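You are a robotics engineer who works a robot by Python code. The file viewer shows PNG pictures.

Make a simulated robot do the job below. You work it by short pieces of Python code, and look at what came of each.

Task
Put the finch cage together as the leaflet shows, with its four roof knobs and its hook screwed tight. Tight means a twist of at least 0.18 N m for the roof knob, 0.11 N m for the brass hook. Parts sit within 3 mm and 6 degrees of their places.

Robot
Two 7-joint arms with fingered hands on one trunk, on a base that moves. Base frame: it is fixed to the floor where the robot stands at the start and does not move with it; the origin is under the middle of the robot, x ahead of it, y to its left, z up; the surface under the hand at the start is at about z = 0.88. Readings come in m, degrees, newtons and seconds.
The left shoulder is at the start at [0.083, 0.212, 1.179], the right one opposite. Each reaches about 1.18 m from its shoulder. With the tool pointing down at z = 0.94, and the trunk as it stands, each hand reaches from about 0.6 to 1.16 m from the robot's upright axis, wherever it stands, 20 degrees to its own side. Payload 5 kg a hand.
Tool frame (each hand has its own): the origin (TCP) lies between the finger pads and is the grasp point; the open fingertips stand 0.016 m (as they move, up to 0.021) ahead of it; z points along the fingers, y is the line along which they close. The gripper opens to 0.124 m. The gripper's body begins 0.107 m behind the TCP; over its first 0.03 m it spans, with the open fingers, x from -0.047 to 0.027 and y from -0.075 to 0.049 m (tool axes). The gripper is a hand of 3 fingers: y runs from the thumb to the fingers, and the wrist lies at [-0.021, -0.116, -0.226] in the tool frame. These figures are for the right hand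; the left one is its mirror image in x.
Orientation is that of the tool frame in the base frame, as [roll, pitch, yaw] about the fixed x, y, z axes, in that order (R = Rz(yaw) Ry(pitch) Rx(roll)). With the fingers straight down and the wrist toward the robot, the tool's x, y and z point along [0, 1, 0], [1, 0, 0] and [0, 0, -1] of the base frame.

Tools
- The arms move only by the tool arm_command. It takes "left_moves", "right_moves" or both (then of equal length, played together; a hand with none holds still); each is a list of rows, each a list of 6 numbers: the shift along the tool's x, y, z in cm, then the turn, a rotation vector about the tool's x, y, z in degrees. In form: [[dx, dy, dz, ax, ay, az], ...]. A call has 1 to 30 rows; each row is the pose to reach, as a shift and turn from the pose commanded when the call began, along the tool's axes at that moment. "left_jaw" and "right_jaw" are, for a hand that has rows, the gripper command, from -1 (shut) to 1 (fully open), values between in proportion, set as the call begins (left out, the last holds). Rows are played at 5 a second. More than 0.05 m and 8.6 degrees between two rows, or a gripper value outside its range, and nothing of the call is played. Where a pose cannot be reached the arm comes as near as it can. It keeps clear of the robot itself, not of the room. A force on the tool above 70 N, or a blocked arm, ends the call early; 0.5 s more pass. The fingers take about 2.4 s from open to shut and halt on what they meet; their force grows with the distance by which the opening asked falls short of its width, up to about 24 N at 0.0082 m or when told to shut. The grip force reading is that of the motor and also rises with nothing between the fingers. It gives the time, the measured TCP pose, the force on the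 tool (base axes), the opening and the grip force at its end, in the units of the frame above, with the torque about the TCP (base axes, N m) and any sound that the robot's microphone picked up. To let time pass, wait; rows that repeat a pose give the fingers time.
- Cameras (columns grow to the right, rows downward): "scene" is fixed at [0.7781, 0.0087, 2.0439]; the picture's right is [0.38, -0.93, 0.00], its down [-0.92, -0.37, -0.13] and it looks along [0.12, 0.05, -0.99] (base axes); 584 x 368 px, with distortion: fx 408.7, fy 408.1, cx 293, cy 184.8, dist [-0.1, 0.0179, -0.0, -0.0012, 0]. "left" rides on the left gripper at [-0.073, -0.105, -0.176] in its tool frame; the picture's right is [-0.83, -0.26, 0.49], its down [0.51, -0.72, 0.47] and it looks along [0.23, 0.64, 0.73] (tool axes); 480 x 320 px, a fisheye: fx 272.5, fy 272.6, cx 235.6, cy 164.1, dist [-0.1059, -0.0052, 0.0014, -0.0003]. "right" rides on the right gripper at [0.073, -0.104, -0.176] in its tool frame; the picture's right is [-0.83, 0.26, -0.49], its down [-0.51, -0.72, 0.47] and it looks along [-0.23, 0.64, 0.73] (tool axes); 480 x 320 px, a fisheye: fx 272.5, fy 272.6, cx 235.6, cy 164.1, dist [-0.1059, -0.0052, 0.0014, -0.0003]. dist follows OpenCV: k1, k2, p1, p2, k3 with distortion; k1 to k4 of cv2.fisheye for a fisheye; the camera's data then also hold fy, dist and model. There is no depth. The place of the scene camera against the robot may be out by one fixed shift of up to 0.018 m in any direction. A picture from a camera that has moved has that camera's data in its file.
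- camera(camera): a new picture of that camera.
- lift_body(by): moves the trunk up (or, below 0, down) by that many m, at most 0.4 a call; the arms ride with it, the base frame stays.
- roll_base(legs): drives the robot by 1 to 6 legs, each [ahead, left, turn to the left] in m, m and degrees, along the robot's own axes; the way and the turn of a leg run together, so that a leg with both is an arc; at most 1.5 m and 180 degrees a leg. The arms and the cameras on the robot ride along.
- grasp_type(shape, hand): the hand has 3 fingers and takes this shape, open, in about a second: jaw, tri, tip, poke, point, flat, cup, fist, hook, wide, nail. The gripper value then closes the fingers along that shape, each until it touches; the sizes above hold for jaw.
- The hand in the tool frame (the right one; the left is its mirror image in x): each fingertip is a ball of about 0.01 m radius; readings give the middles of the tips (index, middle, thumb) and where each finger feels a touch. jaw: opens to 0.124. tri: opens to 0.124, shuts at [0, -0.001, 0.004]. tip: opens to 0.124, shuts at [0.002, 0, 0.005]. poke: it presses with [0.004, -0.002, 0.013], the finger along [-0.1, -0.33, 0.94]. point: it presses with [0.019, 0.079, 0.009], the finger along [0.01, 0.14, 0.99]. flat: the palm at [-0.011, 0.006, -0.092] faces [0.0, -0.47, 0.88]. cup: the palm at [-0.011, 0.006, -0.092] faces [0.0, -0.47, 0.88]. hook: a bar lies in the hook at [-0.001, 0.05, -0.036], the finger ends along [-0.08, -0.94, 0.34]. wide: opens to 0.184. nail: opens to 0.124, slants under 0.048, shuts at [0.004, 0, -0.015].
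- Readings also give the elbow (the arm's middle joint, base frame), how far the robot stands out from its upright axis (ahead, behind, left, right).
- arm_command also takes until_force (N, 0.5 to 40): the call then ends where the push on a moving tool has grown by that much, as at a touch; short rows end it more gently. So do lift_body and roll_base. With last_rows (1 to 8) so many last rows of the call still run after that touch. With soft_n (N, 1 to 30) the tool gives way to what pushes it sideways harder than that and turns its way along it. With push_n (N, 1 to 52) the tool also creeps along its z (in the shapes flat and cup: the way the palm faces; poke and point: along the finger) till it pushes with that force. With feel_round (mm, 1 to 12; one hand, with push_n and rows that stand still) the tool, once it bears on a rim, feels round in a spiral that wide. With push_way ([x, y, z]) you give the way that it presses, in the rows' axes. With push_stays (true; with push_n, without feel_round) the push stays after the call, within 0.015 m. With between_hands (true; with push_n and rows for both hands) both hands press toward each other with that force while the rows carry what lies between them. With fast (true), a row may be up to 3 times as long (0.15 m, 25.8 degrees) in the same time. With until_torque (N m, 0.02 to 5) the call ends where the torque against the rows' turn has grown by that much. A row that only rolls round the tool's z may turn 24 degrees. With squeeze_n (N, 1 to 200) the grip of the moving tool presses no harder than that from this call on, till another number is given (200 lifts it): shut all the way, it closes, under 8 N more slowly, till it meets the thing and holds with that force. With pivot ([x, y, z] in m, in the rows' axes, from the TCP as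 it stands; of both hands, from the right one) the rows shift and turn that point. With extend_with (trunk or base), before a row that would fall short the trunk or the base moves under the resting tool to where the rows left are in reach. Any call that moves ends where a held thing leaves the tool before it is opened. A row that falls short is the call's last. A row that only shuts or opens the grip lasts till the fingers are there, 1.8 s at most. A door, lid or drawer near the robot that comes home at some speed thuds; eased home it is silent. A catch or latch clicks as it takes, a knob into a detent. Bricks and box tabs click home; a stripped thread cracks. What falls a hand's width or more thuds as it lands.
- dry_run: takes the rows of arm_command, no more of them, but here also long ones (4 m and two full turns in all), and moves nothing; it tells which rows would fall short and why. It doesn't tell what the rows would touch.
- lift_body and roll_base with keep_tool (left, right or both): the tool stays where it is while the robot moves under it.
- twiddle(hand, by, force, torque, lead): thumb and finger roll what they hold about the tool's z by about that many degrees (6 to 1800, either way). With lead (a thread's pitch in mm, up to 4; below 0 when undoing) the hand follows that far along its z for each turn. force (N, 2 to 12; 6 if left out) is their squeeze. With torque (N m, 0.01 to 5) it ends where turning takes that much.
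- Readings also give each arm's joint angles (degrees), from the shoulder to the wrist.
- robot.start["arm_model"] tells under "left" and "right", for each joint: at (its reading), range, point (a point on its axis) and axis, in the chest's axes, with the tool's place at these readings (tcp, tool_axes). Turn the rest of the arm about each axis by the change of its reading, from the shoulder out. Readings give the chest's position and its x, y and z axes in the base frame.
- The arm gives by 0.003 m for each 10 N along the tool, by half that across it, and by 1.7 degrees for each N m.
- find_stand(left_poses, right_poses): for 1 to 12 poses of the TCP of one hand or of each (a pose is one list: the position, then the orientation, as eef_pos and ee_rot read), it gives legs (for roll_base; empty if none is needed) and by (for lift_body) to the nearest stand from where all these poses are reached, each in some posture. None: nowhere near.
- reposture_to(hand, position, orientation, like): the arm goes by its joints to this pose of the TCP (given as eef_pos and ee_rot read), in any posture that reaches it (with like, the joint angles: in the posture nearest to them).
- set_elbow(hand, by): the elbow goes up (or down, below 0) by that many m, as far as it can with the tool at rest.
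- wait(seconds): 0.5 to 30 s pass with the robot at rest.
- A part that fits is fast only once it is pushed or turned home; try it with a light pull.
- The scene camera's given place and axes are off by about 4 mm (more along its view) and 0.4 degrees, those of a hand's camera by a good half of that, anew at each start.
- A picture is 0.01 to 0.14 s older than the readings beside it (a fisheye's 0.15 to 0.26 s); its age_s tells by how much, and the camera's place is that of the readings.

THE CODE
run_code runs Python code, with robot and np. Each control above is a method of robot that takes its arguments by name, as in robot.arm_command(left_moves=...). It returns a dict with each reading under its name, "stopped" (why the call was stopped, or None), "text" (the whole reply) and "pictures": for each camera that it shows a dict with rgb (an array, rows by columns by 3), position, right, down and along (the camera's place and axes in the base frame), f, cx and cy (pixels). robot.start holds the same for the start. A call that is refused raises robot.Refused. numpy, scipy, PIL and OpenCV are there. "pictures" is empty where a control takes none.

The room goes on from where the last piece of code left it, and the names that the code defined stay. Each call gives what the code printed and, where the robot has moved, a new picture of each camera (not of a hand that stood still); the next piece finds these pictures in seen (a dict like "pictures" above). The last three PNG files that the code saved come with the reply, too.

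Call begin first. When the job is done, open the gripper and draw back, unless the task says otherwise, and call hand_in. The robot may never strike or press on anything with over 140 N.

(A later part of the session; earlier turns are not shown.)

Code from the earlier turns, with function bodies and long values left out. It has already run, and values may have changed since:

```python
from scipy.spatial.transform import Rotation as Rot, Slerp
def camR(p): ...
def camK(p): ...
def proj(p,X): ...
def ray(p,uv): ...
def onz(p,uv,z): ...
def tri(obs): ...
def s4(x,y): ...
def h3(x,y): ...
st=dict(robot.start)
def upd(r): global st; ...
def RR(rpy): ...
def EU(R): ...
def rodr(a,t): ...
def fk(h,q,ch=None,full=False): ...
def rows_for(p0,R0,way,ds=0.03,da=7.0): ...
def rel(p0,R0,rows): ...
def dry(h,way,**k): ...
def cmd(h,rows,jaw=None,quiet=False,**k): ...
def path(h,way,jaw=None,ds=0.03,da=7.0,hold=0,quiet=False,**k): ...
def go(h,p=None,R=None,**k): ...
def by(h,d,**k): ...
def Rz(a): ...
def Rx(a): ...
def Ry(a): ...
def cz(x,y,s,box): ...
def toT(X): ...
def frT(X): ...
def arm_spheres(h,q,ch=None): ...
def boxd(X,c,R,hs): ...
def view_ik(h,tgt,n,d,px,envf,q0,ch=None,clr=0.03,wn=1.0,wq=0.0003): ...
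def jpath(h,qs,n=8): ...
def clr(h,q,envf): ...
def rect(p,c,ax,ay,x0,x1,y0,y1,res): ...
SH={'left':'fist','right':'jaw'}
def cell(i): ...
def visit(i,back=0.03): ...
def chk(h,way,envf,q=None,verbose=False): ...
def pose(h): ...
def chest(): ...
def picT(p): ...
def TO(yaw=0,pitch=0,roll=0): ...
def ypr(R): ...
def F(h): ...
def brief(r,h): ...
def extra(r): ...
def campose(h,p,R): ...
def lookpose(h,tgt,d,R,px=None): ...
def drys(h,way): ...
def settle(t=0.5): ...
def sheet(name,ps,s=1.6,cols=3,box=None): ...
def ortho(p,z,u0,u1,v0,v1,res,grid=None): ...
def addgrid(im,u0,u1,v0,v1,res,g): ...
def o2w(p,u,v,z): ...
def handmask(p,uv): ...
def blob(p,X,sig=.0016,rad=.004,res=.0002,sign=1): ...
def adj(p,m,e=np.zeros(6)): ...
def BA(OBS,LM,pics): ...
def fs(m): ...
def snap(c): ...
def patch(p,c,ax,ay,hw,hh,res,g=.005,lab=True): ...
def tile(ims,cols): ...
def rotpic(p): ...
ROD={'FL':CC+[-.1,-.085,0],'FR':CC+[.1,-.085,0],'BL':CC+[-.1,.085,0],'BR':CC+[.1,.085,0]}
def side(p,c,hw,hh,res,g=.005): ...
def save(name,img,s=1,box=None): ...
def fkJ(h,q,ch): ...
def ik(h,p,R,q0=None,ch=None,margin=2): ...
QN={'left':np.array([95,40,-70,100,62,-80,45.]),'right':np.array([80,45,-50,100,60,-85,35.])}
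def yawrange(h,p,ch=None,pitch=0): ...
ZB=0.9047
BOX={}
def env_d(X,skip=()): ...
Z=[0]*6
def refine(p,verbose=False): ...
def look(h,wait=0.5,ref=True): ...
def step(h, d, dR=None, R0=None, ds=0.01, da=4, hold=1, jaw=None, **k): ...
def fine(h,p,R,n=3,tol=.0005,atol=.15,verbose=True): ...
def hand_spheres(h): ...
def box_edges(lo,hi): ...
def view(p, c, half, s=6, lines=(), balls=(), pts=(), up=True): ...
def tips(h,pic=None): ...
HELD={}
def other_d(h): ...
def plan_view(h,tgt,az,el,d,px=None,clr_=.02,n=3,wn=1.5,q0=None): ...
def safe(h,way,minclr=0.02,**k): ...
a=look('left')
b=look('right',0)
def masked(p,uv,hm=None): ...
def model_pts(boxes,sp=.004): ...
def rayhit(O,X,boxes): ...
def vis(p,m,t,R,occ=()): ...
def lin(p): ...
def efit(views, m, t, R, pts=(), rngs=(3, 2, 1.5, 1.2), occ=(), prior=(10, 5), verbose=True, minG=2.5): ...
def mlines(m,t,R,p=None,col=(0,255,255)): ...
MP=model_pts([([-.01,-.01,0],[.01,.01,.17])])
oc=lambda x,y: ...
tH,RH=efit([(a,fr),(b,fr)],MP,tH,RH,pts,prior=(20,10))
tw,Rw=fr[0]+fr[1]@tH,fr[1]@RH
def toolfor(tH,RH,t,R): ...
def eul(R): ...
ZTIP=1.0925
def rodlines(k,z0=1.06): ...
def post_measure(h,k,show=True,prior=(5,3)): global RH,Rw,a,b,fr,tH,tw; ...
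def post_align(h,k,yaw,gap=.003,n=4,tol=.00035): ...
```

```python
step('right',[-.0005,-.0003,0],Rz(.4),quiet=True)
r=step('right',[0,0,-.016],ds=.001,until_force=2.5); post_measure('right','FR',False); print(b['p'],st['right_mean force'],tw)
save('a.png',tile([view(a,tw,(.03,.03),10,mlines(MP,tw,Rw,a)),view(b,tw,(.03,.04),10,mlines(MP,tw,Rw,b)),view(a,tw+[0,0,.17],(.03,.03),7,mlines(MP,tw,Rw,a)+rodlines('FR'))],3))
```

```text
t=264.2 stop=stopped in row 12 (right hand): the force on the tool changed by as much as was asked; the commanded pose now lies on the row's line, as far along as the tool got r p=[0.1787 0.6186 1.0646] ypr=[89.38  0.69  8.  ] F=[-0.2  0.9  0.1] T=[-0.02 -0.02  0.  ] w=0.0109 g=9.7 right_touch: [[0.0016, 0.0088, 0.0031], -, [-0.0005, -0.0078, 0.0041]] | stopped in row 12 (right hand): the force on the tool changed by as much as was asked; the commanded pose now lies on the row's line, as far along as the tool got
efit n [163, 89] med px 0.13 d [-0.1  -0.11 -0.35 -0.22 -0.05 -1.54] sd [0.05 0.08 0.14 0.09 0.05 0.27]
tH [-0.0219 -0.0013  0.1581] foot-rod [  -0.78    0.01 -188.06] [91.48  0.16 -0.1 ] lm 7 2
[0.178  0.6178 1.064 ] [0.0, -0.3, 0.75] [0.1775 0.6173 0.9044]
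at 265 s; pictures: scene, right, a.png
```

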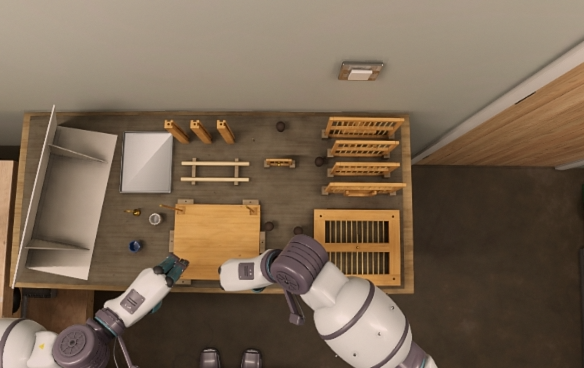

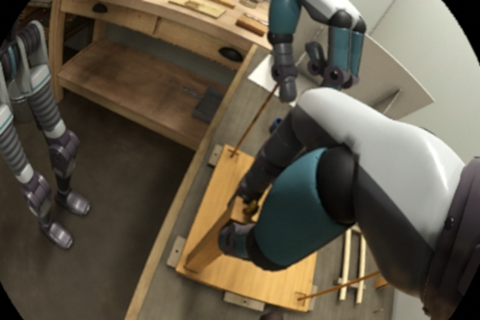

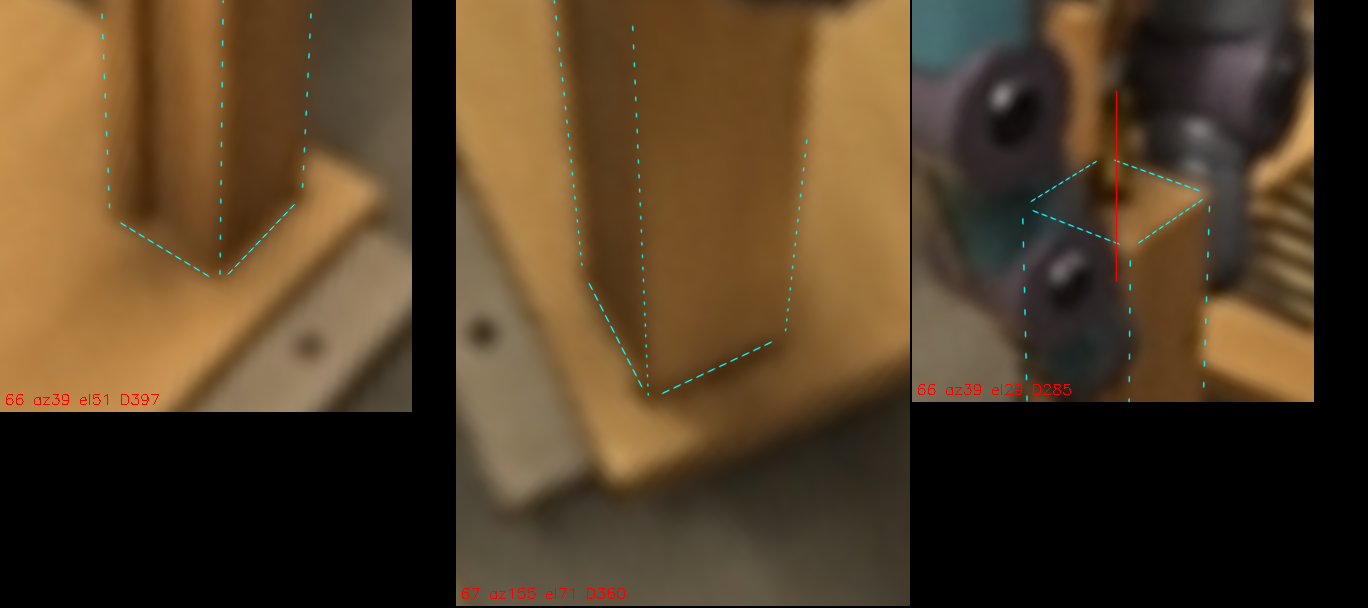

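```python
step('right',[.0007,0,.0003],Rz(-1.3),quiet=True); post_measure('right','FR',False)
r=step('right',[0,0,-.007],ds=.0007,until_force=2.5); post_measure('right','FR',False); print(b['p'],st['right_mean force'],tw)
save('a.png',tile([view(a,tw,(.03,.03),10,mlines(MP,tw,Rw,a)),view(b,tw,(.03,.04),10,mlines(MP,tw,Rw,b)),view(a,tw+[0,0,.17],(.03,.03),7,mlines(MP,tw,Rw,a)+rodlines('FR'))],3))
```

```text
efit n [166, 84] med px 0.14 d [-0.25  0.43  0.65 -0.35  0.04 -0.28] sd [0.06 0.08 0.15 0.09 0.06 0.29]
tH [-0.0221 -0.0003  0.1587] foot-rod [  -0.95   -0.05 -188.12] [90.75  0.6  -0.01] lm 7 2
t=267.3 stop=stopped in row 4 (right hand): the force on the tool changed by as much as was asked; the commanded pose now lies on the row's line, as far along as the tool got r p=[0.1803 0.6186 1.0644] ypr=[88.37  0.79  8.1 ] F=[0.4 2.  1.2] T=[0.02 0.02 0.01] w=0.0094 g=9.4 right_touch: [[0.0023, 0.0089, 0.0036], -, [0.0008, -0.0082, 0.0038]] | stopped in row 4 (right hand): the force on the tool changed by as much as was asked; the commanded pose now lies on the row's line, as far along as the tool got
efit n [168, 86] med px 0.14 d [ 0.3  -0.21 -0.53  0.17 -0.19  0.47] sd [0.06 0.07 0.14 0.09 0.05 0.28]
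tH [-0.0221 -0.0009  0.1582] foot-rod [  -0.79   -0.03 -188.02] [90.27  0.38 -0.18] lm 7 2
[0.1787 0.6178 1.0642] [0.44, 0.06, 1.48] [0.1775 0.6173 0.9045]
at 268 s; pictures: scene, a.png
```

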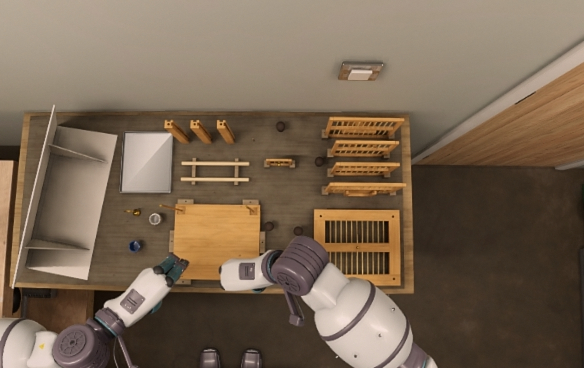

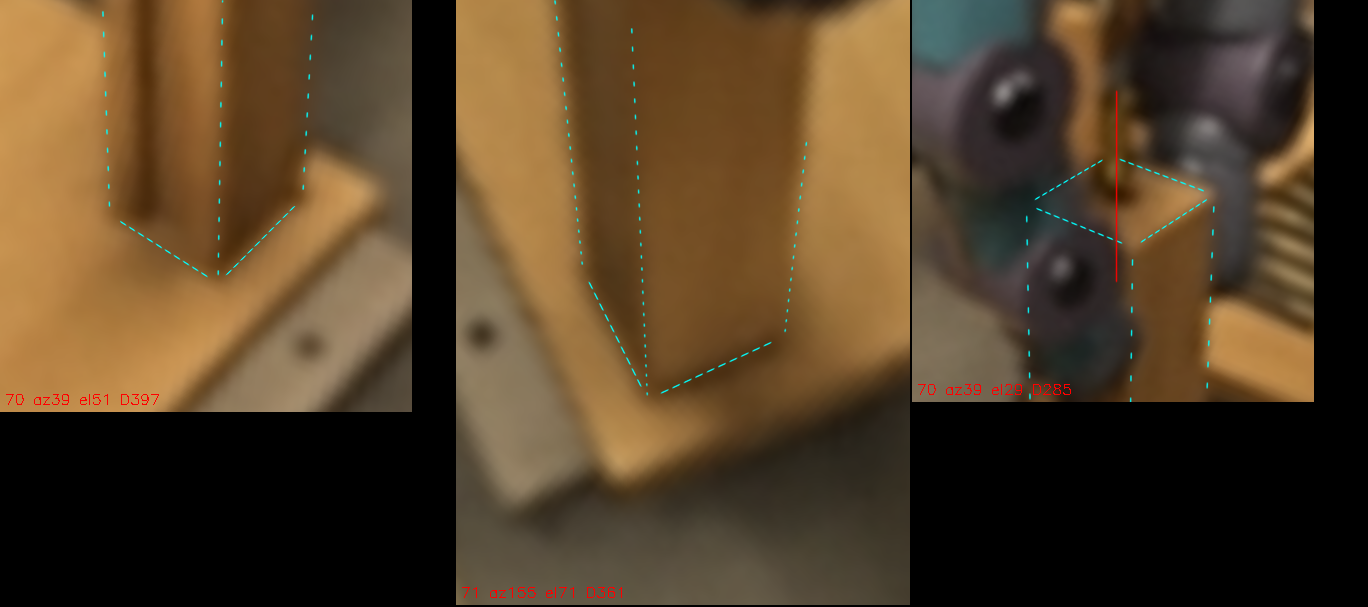

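```python
step('right',[0,0,.003],ds=.001,quiet=True); post_measure('right','FR',False)
def post_center(h,k,yaw,n=3,tol=.00025):
    for i in range(n):
        e=(tw-ROD[k])[:2]; dy=(eul(Rw)[0]-yaw+180)%360-180
        if np.abs(e).max()<tol and abs(dy)<.8: return True
        p,R=toolfor(tH,RH,np.r_[ROD[k][:2],tw[2]],Rz(yaw)); dR=Rot.from_matrix(R@b['R'].T).as_rotvec()*.8
        step(h,(p-b['p'])*.8,Rot.from_rotvec(dR).as_matrix(),b['R'],quiet=True); post_measure(h,k,False)
    return False
print(post_center('right','FR',90))
r=step('right',[0,0,-.010],ds=.0007,until_force=2.5); post_measure('right','FR',False); print(b['p'],st['right_mean force'],tw)
save('a.png',tile([view(a,tw,(.03,.03),10,mlines(MP,tw,Rw,a)),view(b,tw,(.03,.04),10,mlines(MP,tw,Rw,b)),view(a,tw+[0,0,.17],(.03,.03),7,mlines(MP,tw,Rw,a)+rodlines('FR'))],3))
```

```text
efit n [165, 85] med px 0.15 d [ 0.5   0.26  0.09 -0.6   0.46  1.12] sd [0.07 0.08 0.16 0.09 0.07 0.31]
tH [-0.0209  0.      0.1583] foot-rod [  -1.52   -0.18 -185.75] [89.06  0.77  0.25] lm 7 2
efit n [160, 91] med px 0.17 d [ 0.36  0.2   0.34 -0.07  0.08  0.45] sd [0.06 0.08 0.16 0.1  0.06 0.3 ]
tH [-0.0205  0.0002  0.1587] foot-rod [  -1.08   -0.01 -186.18] [89.09  0.28 -0.15] lm 8 2
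efit n [159, 97] med px 0.16 d [ 0.18  0.73  0.61 -0.14  0.26  0.14] sd [0.05 0.08 0.15 0.09 0.05 0.25]
tH [-0.0199  0.0011  0.1594] foot-rod [   0.53    0.36 -186.13] [89.45 -0.12  0.08] lm 7 1
efit n [161, 96] med px 0.15 d [-0.54  0.29 -0.66 -0.36 -0.15 -1.92] sd [0.06 0.07 0.16 0.08 0.06 0.27]
tH [-0.0206  0.0023  0.1587] foot-rod [  -1.41   -0.18 -186.38] [91.8   0.55 -0.02] lm 8 2
False
t=274.1 stop=stopped in row 7 (right hand): the force on the tool changed by as much as was asked; the commanded pose now lies on the row's line, as far along as the tool got r p=[0.1795 0.6179 1.065 ] ypr=[89.81 -0.2   7.6 ] F=[-0.6 -0.2  1.3] T=[0.02 0.02 0.  ] w=0.0098 g=8.7 right_touch: [[0.0008, 0.0086, 0.0043], -, [0.001, -0.0087, 0.0031]] | stopped in row 7 (right hand): the force on the tool changed by as much as was asked; the commanded pose now lies on the row's line, as far along as the tool got
efit n [164, 94] med px 0.11 d [-0.39  0.48  1.16  0.25 -0.1   1.07] sd [0.05 0.07 0.14 0.08 0.05 0.27]
tH [-0.0212  0.0022  0.1598] foot-rod [  -0.5     0.38 -188.65] [90.8   0.18 -0.13] lm 7 1
[0.1793 0.6179 1.0651] [-0.14, -0.01, 1.31] [0.1778 0.6177 0.9038]
at 275 s; pictures: scene, a.png
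```

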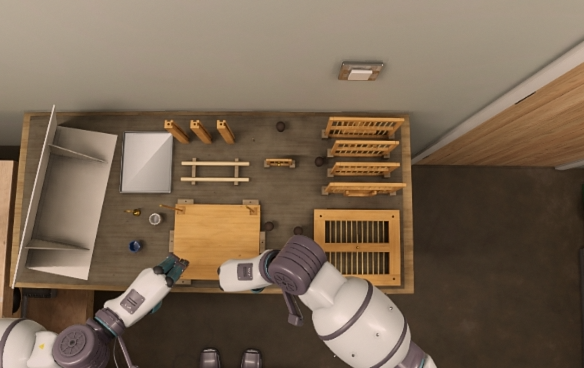

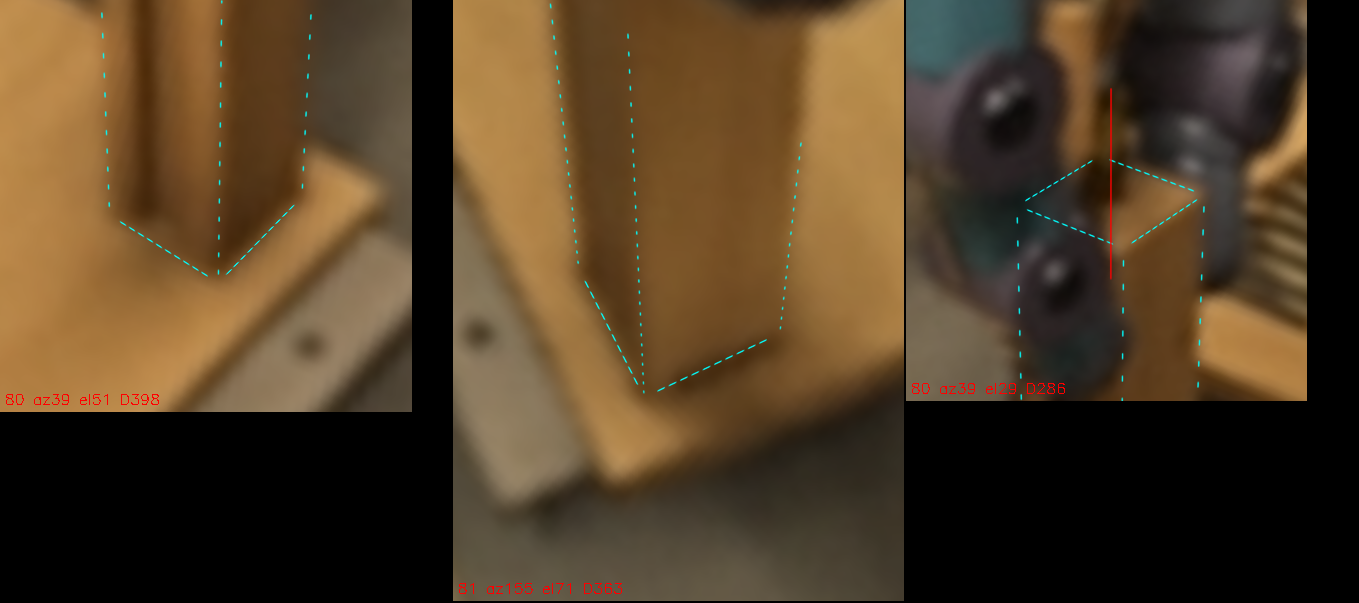

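```python
def wiggle(h,R0,c=(0,0),rad=.0012,L=.16,yaw=1.5,cy=0,n=24,push=1.5,**k):
    rows=[]
    for i in range(1,n+1):
        s=min(1,i/6)*min(1,(n-i)/3); th=2*np.pi*i/10
        d=np.array(c)*min(1,i/3)+s*rad*np.array([np.cos(th),np.sin(th)])
        dR=Rot.from_rotvec([d[1]/L,-d[0]/L,np.radians(cy*min(1,i/3)+s*yaw*np.sin(2*np.pi*i/7))]).as_matrix()
        rows.append((np.zeros(3),dR@R0))
    return cmd(h,rel(np.zeros(3),R0,rows),push_n=push,push_way=[float(x) for x in R0.T@[0,0,-1]],**k)
r=wiggle('right',b['R'],c=(.0006,-.0003),cy=-.8); post_measure('right','FR',False); print(b['p'],st['right_mean force'],tw)
save('a.png',tile([view(a,tw,(.03,.03),10,mlines(MP,tw,Rw,a)),view(b,tw,(.03,.04),10,mlines(MP,tw,Rw,b)),view(a,tw+[0,0,.17],(.03,.03),7,mlines(MP,tw,Rw,a)+rodlines('FR'))],3))
```

```text
t=279.9 stop=None r p=[0.1796 0.6179 1.0649] ypr=[89.23 -0.4   7.9 ] F=[-0.7  0.8  0.9] T=[-0.   -0.01  0.  ] w=0.0088 g=7.6 right_touch: [[0.0006, 0.0096, 0.0028], -, [0.001, -0.0075, 0.0045]]
efit n [157, 92] med px 0.12 d [ 0.49 -0.7  -1.72  0.24 -0.26 -0.54] sd [0.06 0.08 0.14 0.09 0.05 0.27]
tH [-0.0211  0.0013  0.1581] foot-rod [  -0.03    0.05 -188.09] [90.65 -0.12 -0.23] lm 7 2
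[0.1785 0.6178 1.0639] [0.35, -0.46, 0.76] [0.1782 0.6174 0.9044]
at 280 s; pictures: scene, a.png
```

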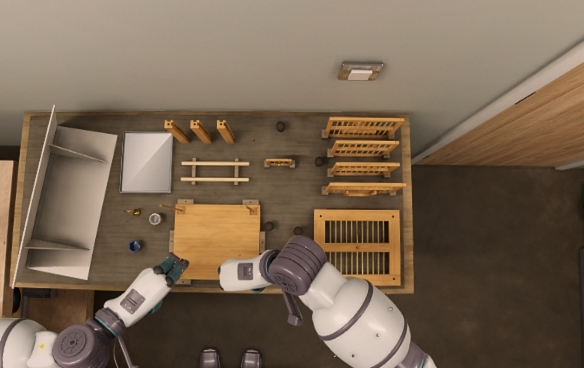

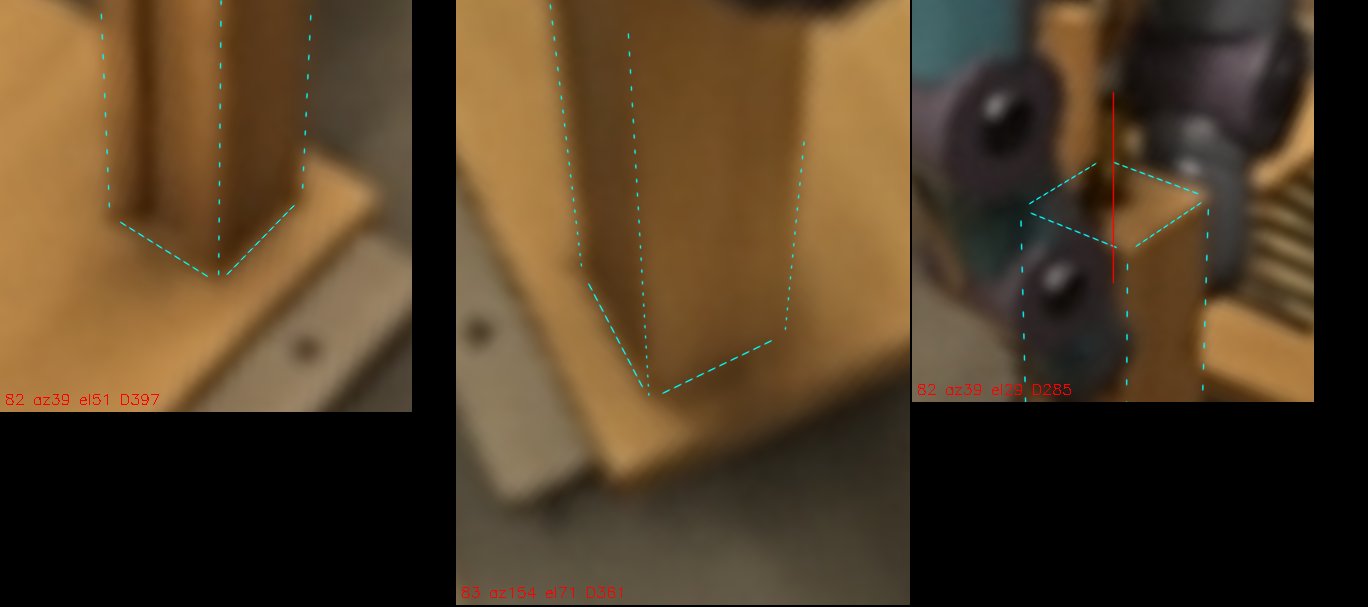

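```python
r=step('right',[0,0,-.007],ds=.0005,until_force=5); post_measure('right','FR',False); print(b['p'],st['right_mean force'],tw)
save('a.png',tile([view(a,tw,(.03,.03),10,mlines(MP,tw,Rw,a)),view(b,tw,(.03,.04),10,mlines(MP,tw,Rw,b)),view(a,tw+[0,0,.17],(.03,.03),7,mlines(MP,tw,Rw,a)+rodlines('FR'))],3))
```

```text
t=282.4 stop=stopped in row 7 (right hand): the force on the tool changed by as much as was asked; the commanded pose now lies on the row's line, as far along as the tool got r p=[0.1795 0.6179 1.065 ] ypr=[89.12 -0.3   7.6 ] F=[0.1 0.9 1.7] T=[-0.04  0.05 -0.02] w=0.0103 g=15.9 right_touch: [[0.0015, 0.0096, 0.0034], -, [0.0007, -0.0086, 0.0034]] | stopped in row 7 (right hand): the force on the tool changed by as much as was asked; the commanded pose now lies on the row's line, as far along as the tool got
efit n [161, 93] med px 0.12 d [ 0.18  0.43  0.21  0.07  0.02 -1.61] sd [0.05 0.08 0.13 0.09 0.05 0.26]
tH [-0.0208  0.0019  0.1583] foot-rod [  -0.27    0.21 -188.02] [92.21  0.04 -0.27] lm 7 3
[0.1789 0.6181 1.0641] [0.76, 0.36, 1.39] [0.178  0.6175 0.9045]
at 283 s; pictures: scene, a.png
```

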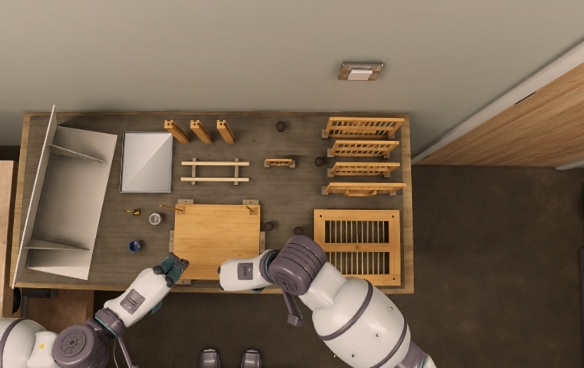

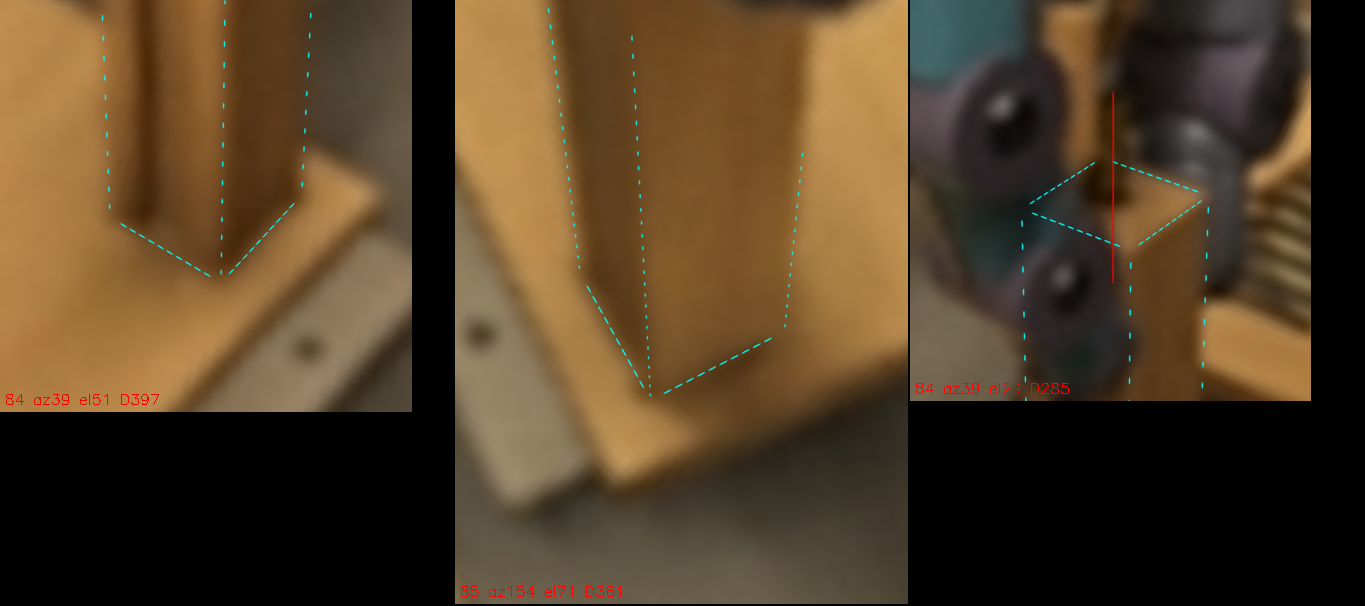

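```python
r=cmd('right',[Z]*6,-.4); HELD.pop('right')
def post_world(k,views,t,R,show=True):
    t,R=efit([(p,None) for p in views],MP,t,R,prior=(4,3)); print(k,'off',((t-ROD[k])*1000).round(2),eul(R)); return t,R
a=look('left'); b=look('right',0); tw,Rw=post_world('FR',[a,b],tw,Rw)
BOX['rodFR']=(ROD['FR']+[-.01,-.01,0],ROD['FR']+[.01,.01,.188])
step('right',[0,0,.06],ds=.01,quiet=True)
q0=ik('left',np.array([.08,.66,.97]),TO(-30,20),QN['left'])[0]
qv=plan_view('left',ROD['FR'],50,40,.22,clr_=.025,n=1,q0=q0,px=(365,150))
save('a.png',tile([view(a,tw,(.03,.03),10,mlines(MP,tw,Rw,a)),view(b,tw,(.03,.04),10,mlines(MP,tw,Rw,b)),view(a,tw+[0,0,.17],(.03,.03),7,mlines(MP,tw,Rw,a)+rodlines('FR'))],3))
```

```text
t=285.4 stop=None r p=[0.1798 0.6179 1.0633] ypr=[89.23 -0.4   7.8 ] F=[ 1.3 -0.6  0.1] T=[ 0.01  0.01 -0.02] w=0.0366 g=0.0 left_mean force: [0.06, 0.0, 0.03] | right_mean force: [0.1, -0.41, 0.59]
efit n [168, 91] med px 0.11 d [-0.42 -0.16 -0.03 -0.15  0.44 -1.43] sd [0.08 0.05 0.14 0.05 0.08 0.27]
FR off [-1.34 -0.16 -0.24] [90.78  0.49 -0.14]
left 50 [ 75.  33. -91. 119.   2. -62.  50.] 0.001 {'d': np.float64(0.221), 'obl': 1, 'px': array([366., 149.]), 'clr': np.float64(0.025), 'p': array([0.0941, 0.6833, 0.9623]), 'ypr': array([-51.,  21.,  25.])}
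at 288 s; pictures: scene, right, a.png
```

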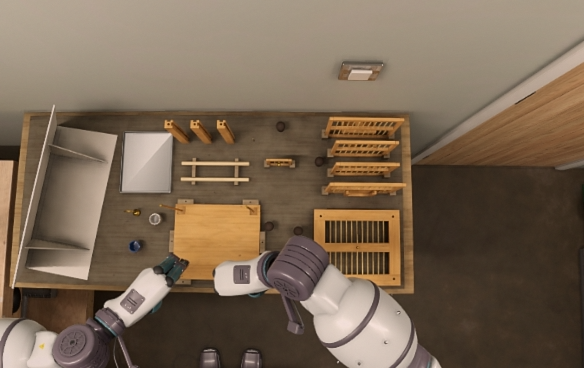

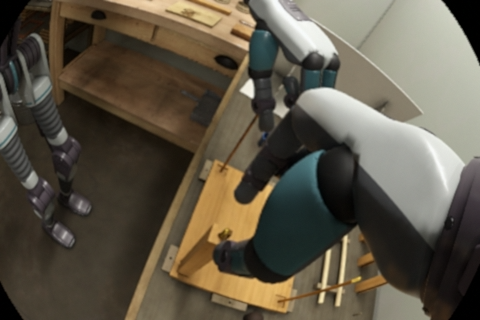

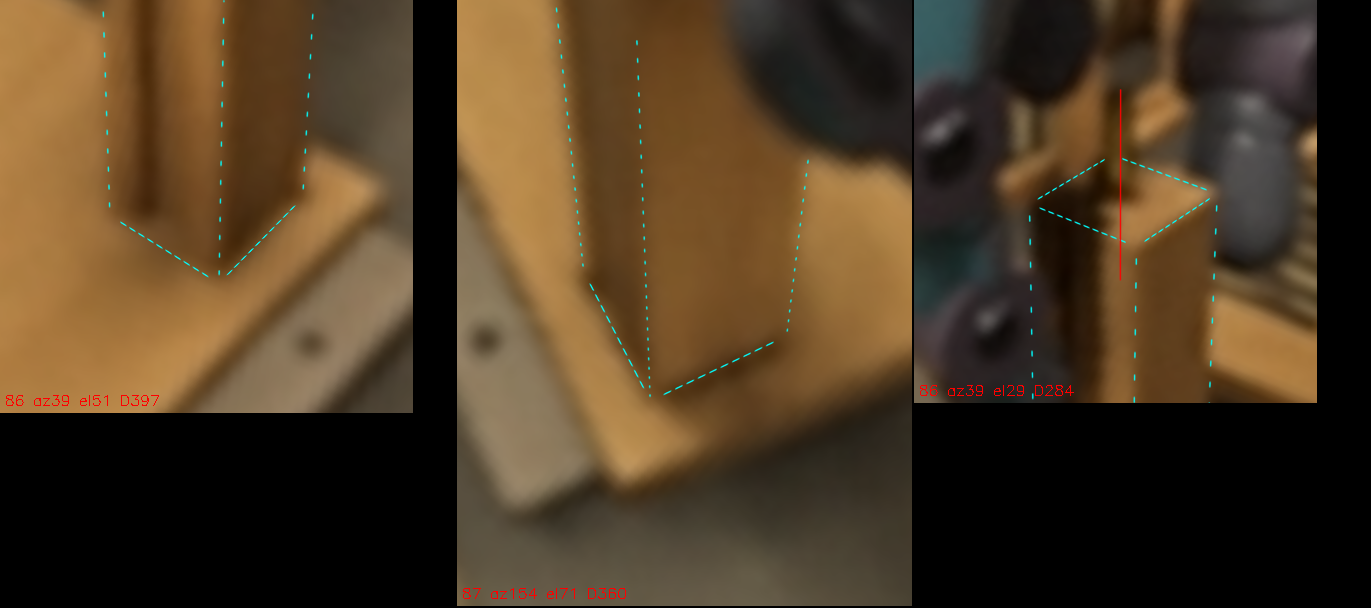

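```python
safe('left',[([-.05,.66,1.2],TO(-30,20)),([-.2,.7,1.25],TO(-20,15))],quiet=True,minclr=.01)
cmd('right',[Z]*4,-.9,quiet=True)
q0=ik('right',np.array([.28,.62,.96]),TO(30,30),QN['right'])[0]
qv1=plan_view('right',ROD['FR'],110,35,.19,clr_=.025,n=1,q0=q0,px=(105,150),wn=.7)
qv2=plan_view('right',ROD['FR'],170,50,.2,clr_=.025,n=1,q0=q0,px=(105,150),wn=.7)
```

```text
right 110 [ 21.  63. -37. 129. -12. -47.  47.] 0.003 {'d': np.float64(0.195), 'obl': 4, 'px': array([102., 150.]), 'clr': np.float64(0.025), 'p': array([0.2763, 0.662 , 0.9538]), 'ypr': array([ 30.,  28., -28.])}
right 170 [ 43.  66. -47. 121.  41. -59.  35.] 0.076 {'d': np.float64(0.227), 'obl': 26, 'px': array([100., 149.]), 'clr': np.float64(0.024), 'p': array([0.2974, 0.6543, 0.9337]), 'ypr': array([18.,  1., -4.])}
at 292 s; pictures: scene, right, left
```

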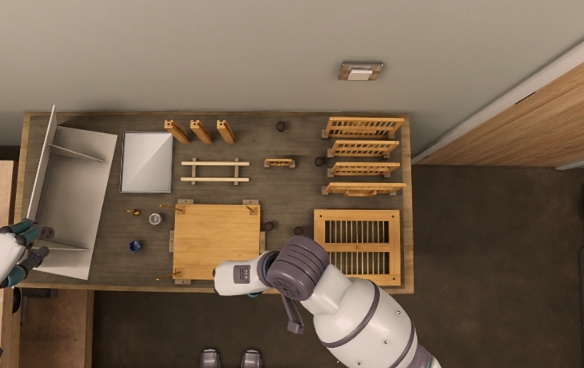

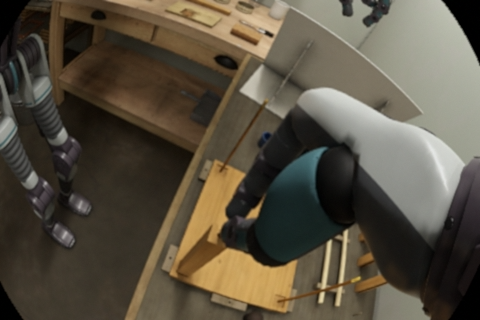

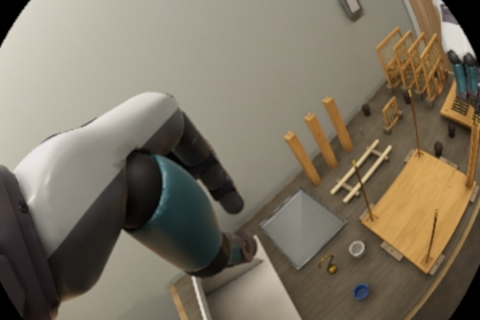

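```python
pv,Rv=fk('right',qv1)
r=safe('right',[([.2,.617,1.16],TO(80)),([.29,.65,1.13],TO(40,15,-10)),(pv+[0,0,.05],Rv),(pv,Rv)],minclr=.012,ds=.02,da=5)
c=look('right'); print(c['nlm'])
def sq(c_,s,z,col=(255,0,0)):
    q=[np.array([c_[0]+x*s/2,c_[1]+y*s/2,z]) for x,y in((-1,-1),(1,-1),(1,1),(-1,1))]; return [(q[i],q[(i+1)%4],col) for i in range(4)]
t2,R2=post_world('FR',[a,b,c],tw,Rw)
save('a.png',tile([view(c,ROD['FR'],.025,12),view(c,ROD['FR'],.025,12,mlines(MP,t2,R2,c)+sq(ROD['FR'],.0216,ZB)),view(c,ROD['FL'],.025,12)],3))
```

```text
t=297.2 stop=None r p=[0.2753 0.6609 0.9535] ypr=[ 30.41  27.73 -27.7 ] F=[1.3 0.1 0.2] T=[0.04 0.03 0.03] w=0.0043 g=0.1 
   clr plan (np.float64(0.025), 0) now (np.float64(0.024), 0) q [33.9, 68.4, -53.6, 129.3, -16.2, -48.4, 58.1]
2
efit n [162, 97, 138] med px 0.13 d [-0.55 -0.16 -0.04  0.08 -0.37  0.26] sd [0.02 0.04 0.12 0.04 0.03 0.14]
FR off [-1.35 -0.19 -0.29] [91.04  0.12 -0.22]
at 298 s; pictures: scene, right, a.png
```

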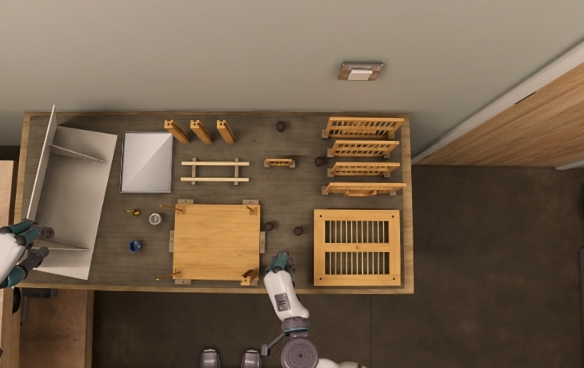

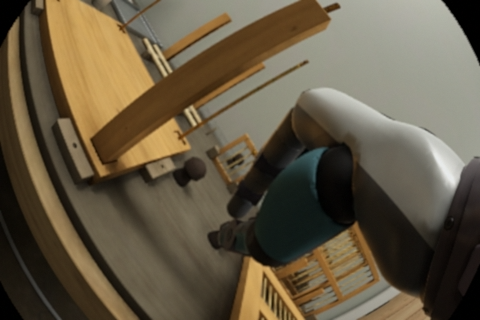

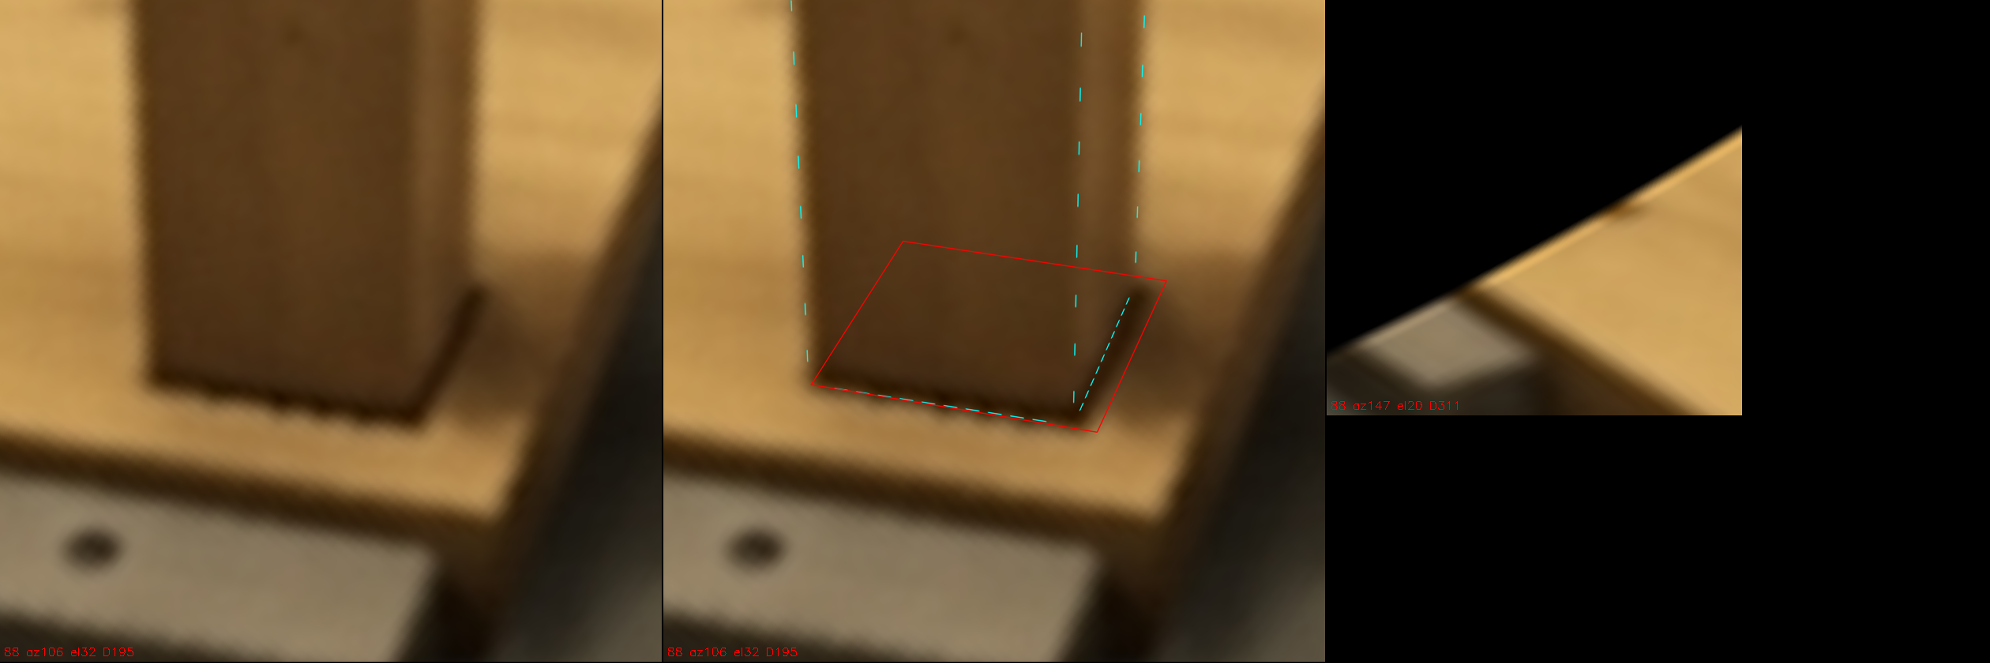

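```python
save('a.png',side(c,ROD['FR']+[0,0,.175],.02,.02,.00007))
for sh in('tri','jaw','nail','wide'):
    r=upd(robot.grasp_type(shape=sh,hand='left'))
    for j in ((-.4,-.68,-.87) if sh!='wide' else (1,.75,.55)):
        r=cmd('left',[Z]*6,j,quiet=True); print(sh,j,r['left_gripper_width'],r['left_fingertips'])
r=upd(robot.grasp_type(shape='tip',hand='left')); cmd('left',[Z]*4,-.7,quiet=True)
```

```text
tri -0.4 0.0371 [[-0.012, 0.0275, 0.0044], [0.0116, 0.0292, 0.0064], [-0.0004, -0.0301, 0.0024]]
tri -0.68 0.0174 [[-0.0117, 0.0197, 0.0045], [0.0119, 0.02, 0.0049], [0.0007, -0.0195, 0.0045]]
tri -0.87 0.0066 [[-0.0112, 0.0135, 0.0044], [0.0116, 0.0142, 0.005], [0.0001, -0.0153, 0.004]]
jaw -0.4 0.0367 [[-0.0082, 0.0276, 0.0047], [0.0146, 0.0281, 0.003], [-0.001, -0.0285, 0.0033]]
jaw -0.68 0.0191 [[-0.0079, 0.0197, 0.0048], [0.0146, 0.0198, 0.0053], [0.0006, -0.0207, 0.0034]]
jaw -0.87 0.0077 [[-0.0081, 0.0141, 0.0046], [0.0148, 0.0142, 0.0054], [-0.0001, -0.015, 0.0039]]
nail -0.4 0.0374 [[-0.0041, 0.0283, -0.0138], [0.0133, -0.0046, -0.0553], [-0.0024, -0.0283, -0.0164]]
nail -0.68 0.02 [[-0.0049, 0.0197, -0.0145], [0.0134, -0.0034, -0.057], [-0.0021, -0.0205, -0.0157]]
nail -0.87 0.0075 [[-0.0056, 0.0137, -0.0135], [0.0134, -0.0034, -0.057], [-0.003, -0.0153, -0.0155]]
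wide 1 0.1838 [[-0.0076, 0.1014, -0.0195], [0.0159, 0.101, -0.0182], [-0.0003, -0.1031, -0.0201]]
wide 0.75 0.1584 [[-0.0094, 0.0887, -0.0101], [0.0162, 0.091, -0.0079], [-0.0014, -0.0881, -0.0091]]
wide 0.55 0.1428 [[-0.0089, 0.0812, -0.0021], [0.0151, 0.081, 0.0002], [-0.0003, -0.0813, -0.0033]]
at 333 s; pictures: scene, a.png
```

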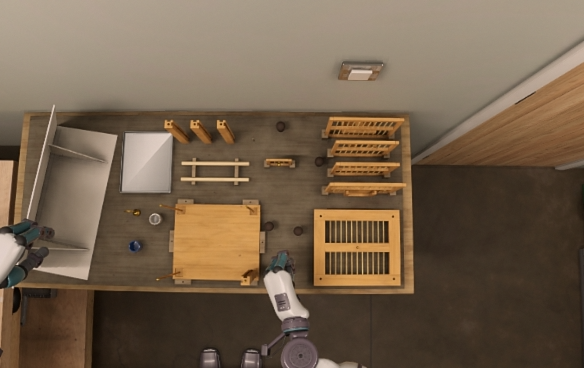

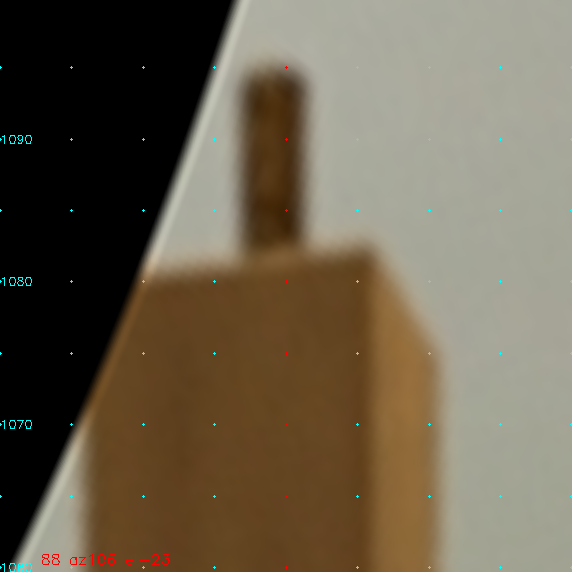

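```python
safe('right',[(pv+[0,0,.05],Rv),([.29,.65,1.13],TO(40,15,-10)),([.2,.617,1.16],TO(80))],minclr=.012,ds=.02,da=5,quiet=True)
r=upd(robot.grasp_type(shape='tri',hand='right')); SH['right']='tri'; cmd('right',[Z]*6,-.35,quiet=True); print(st['right_fingertips'])
safe('left',[([-.05,.66,1.2],TO(-30,20)),([.03,.64,1.10],TO(-38,25))],quiet=True,minclr=.01)
top=np.r_[ROD['FR'][:2],0]+[-.0005,0,1.0745]
go('right',top+[0,0,.04],TO(90),quiet=True); fine('right',top+[0,0,.035],TO(90),n=1)
r=step('right',[0,0,-.046],ds=.004,until_force=2.5); b=fine('right',top+[0,0,-.011],TO(90),n=1)
r=cmd('right',[Z]*8,-1,squeeze_n=5); print(r['right_fingertips'])
r=cmd('right',[Z]*4,-1,squeeze_n=12); print(r['right_fingertips'])
b=look('right'); tH,RH=b['R'].T@(tw-b['p']),b['R'].T@Rw
post_measure('right','FR',False)
step('right',[0,0,.003],ds=.001,quiet=True)
for i in range(3): post_measure('right','FR',False)
```

```text
[[0.0113, 0.0301, 0.0049], [-0.0125, 0.0299, 0.0043], [0.0001, -0.031, 0.004]]
fine right pic90 it1 err [-0.46 -0.9  -0.56] [-0.06 -0.01  0.  ] lm 2
t=348.7 stop=None r p=[0.1787 0.6167 1.0637] ypr=[89.98  0.    0.1 ] F=[ 0.  -0.8 -0.2] T=[-0.02 -0.02  0.  ] w=0.0403 g=0.1 
fine right pic92 it1 err [-0.02  0.16  0.28] [ 0.03 -0.02  0.03] lm 2
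t=353.7 stop=None r p=[0.1794 0.6186 1.063 ] ypr=[89.98  0.    0.  ] F=[-1.   0.2  0.6] T=[0.02 0.   0.02] w=0.0155 g=5.3 left_mean force: [-0.01, -0.02, -0.03] | right_mean force: [-0.03, 0.65, 0.08] | right_touch: [[0.0098, 0.0101, 0.0046], [-0.0095, 0.0094, 0.0048], [0.0001, -0.0096, 0.0043]]
[[0.012, 0.0173, 0.0046], [-0.012, 0.017, 0.0053], [0.0001, -0.0189, 0.0037]]
t=354.6 stop=None r p=[0.1795 0.6186 1.063 ] ypr=[89.98  0.    0.  ] F=[-0.3  0.8  0.1] T=[ 0.01  0.01 -0.03] w=0.0144 g=12.0 left_mean force: [-0.09, 0.06, -0.14] | right_mean force: [0.0, 0.75, 0.39] | right_touch: [[0.0092, 0.01, 0.0047], [-0.0093, 0.0086, 0.0052], [-0.0007, -0.0101, 0.0039]]
[[0.0123, 0.018, 0.0036], [-0.0116, 0.0161, 0.0048], [0.0, -0.0185, 0.0044]]
efit n [147, 111] med px 0.12 d [ 0.15 -0.89 -0.25  0.13  0.19  3.83] sd [0.04 0.07 0.18 0.08 0.05 0.25]
tH [ 0.0005 -0.0005  0.1584] foot-rod [  -0.24   -0.53 -187.87] [86.96  0.35  0.05] lm 7 2
efit n [138, 109] med px 0.17 d [ 0.54 -0.62 -0.96  0.27  0.32 -0.1 ] sd [0.04 0.07 0.23 0.08 0.06 0.26]
tH [ 0.0015 -0.0015  0.1575] foot-rod [   0.3    -1.33 -184.36] [87.02  0.07  0.36] lm 7 2
efit n [138, 109] med px 0.17 d [-0.04  0.1  -0.41  0.04  0.04  0.16] sd [0.04 0.07 0.18 0.08 0.06 0.26]
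tH [ 0.0015 -0.0014  0.157 ] foot-rod [   0.26   -1.38 -183.96] [86.87  0.02  0.4 ] lm 7 2
efit n [138, 109] med px 0.16 d [ 0.03 -0.09  0.03 -0.05  0.01 -0.02] sd [0.05 0.07 0.18 0.09 0.06 0.27]
tH [ 0.0016 -0.0015  0.1571] foot-rod [   0.28   -1.39 -183.98] [86.88  0.07  0.4 ] lm 6 2
at 358 s; pictures: scene, right, left
```

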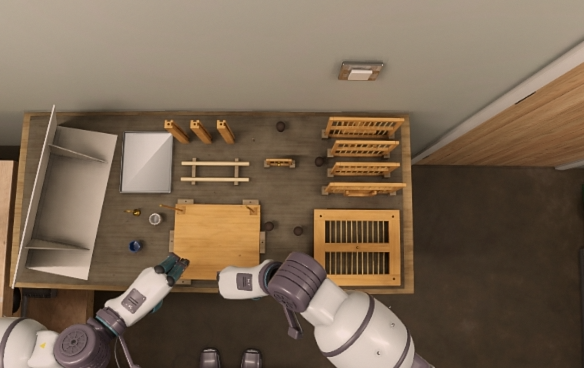

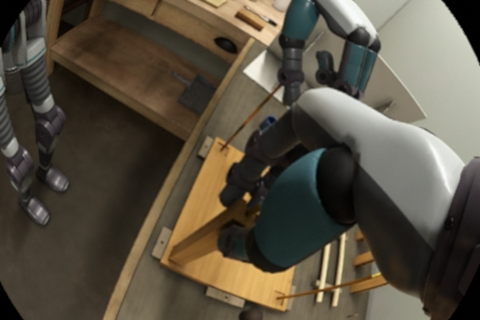

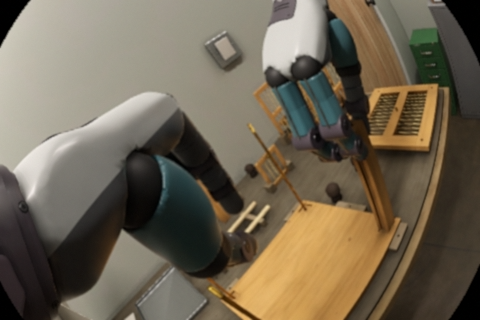

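```python
print(post_center('right','FR',90,n=4))
r=step('right',[0,0,-.012],ds=.0007,until_force=2.5); post_measure('right','FR',False); print(b['p'],st['right_mean force'],tw)
def foot_show(k): save('a.png',tile([view(a,tw,(.03,.03),10,mlines(MP,tw,Rw,a)),view(b,tw,(.03,.04),10,mlines(MP,tw,Rw,b)),view(a,tw+[0,0,.17],(.03,.03),7,mlines(MP,tw,Rw,a)+rodlines(k))],3))
foot_show('FR')
```

```text
efit n [133, 109] med px 0.16 d [0.36 0.12 1.46 0.08 0.39 0.46] sd [0.04 0.07 0.31 0.08 0.06 0.25]
tH [ 0.0025 -0.0014  0.1585] foot-rod [   0.26   -0.94 -185.07] [88.94 -0.04  0.3 ] lm 7 2
efit n [135, 109] med px 0.12 d [ 0.11 -0.12  3.65  0.06 -0.1   0.  ] sd [0.04 0.07 0.28 0.08 0.05 0.24]
tH [ 0.0025 -0.0017  0.1622] foot-rod [   0.43   -0.78 -188.99] [89.93 -0.08  0.2 ] lm 7 2
efit n [139, 111] med px 0.17 d [-0.01  0.03  0.18 -0.04 -0.02  0.07] sd [0.04 0.07 0.29 0.08 0.05 0.24]
tH [ 0.0024 -0.0016  0.1624] foot-rod [   0.36   -0.72 -189.07] [89.87 -0.04  0.18] lm 7 2
efit n [144, 118] med px 0.1 d [ 0.18  0.06  3.6   0.04  0.4  -0.95] sd [0.04 0.07 0.22 0.07 0.05 0.23]
tH [ 0.0032 -0.0016  0.166 ] foot-rod [   0.87    0.32 -192.79] [90.85 -0.15  0.1 ] lm 6 1
False
t=364.6 stop=stopped in row 9 (right hand): the force on the tool changed by as much as was asked; the commanded pose now lies on the row's line, as far along as the tool got r p=[0.1769 0.6177 1.063 ] ypr=[93.48 -0.1  -1.  ] F=[ 0.2 -1.6  1.5] T=[0.01 0.07 0.03] w=0.0134 g=12.4 right_touch: [[0.0102, 0.0097, 0.0054], [-0.0105, 0.008, 0.005], [-0.0017, -0.01, 0.0046]] | stopped in row 9 (right hand): the force on the tool changed by as much as was asked; the commanded pose now lies on the row's line, as far along as the tool got
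efit n [130, 113] med px 0.15 d [-0.12 -0.38 -0.88  0.53  0.03 -0.11] sd [0.04 0.07 0.4  0.08 0.05 0.24]
tH [ 0.0031 -0.0027  0.1651] foot-rod [   0.57    0.09 -194.96] [90.9  -0.66  0.04] lm 7 2
[0.176  0.6174 1.0626] [-0.38, 0.16, 0.7] [0.1788 0.6174 0.8975]
at 365 s; pictures: scene, right, a.png
```

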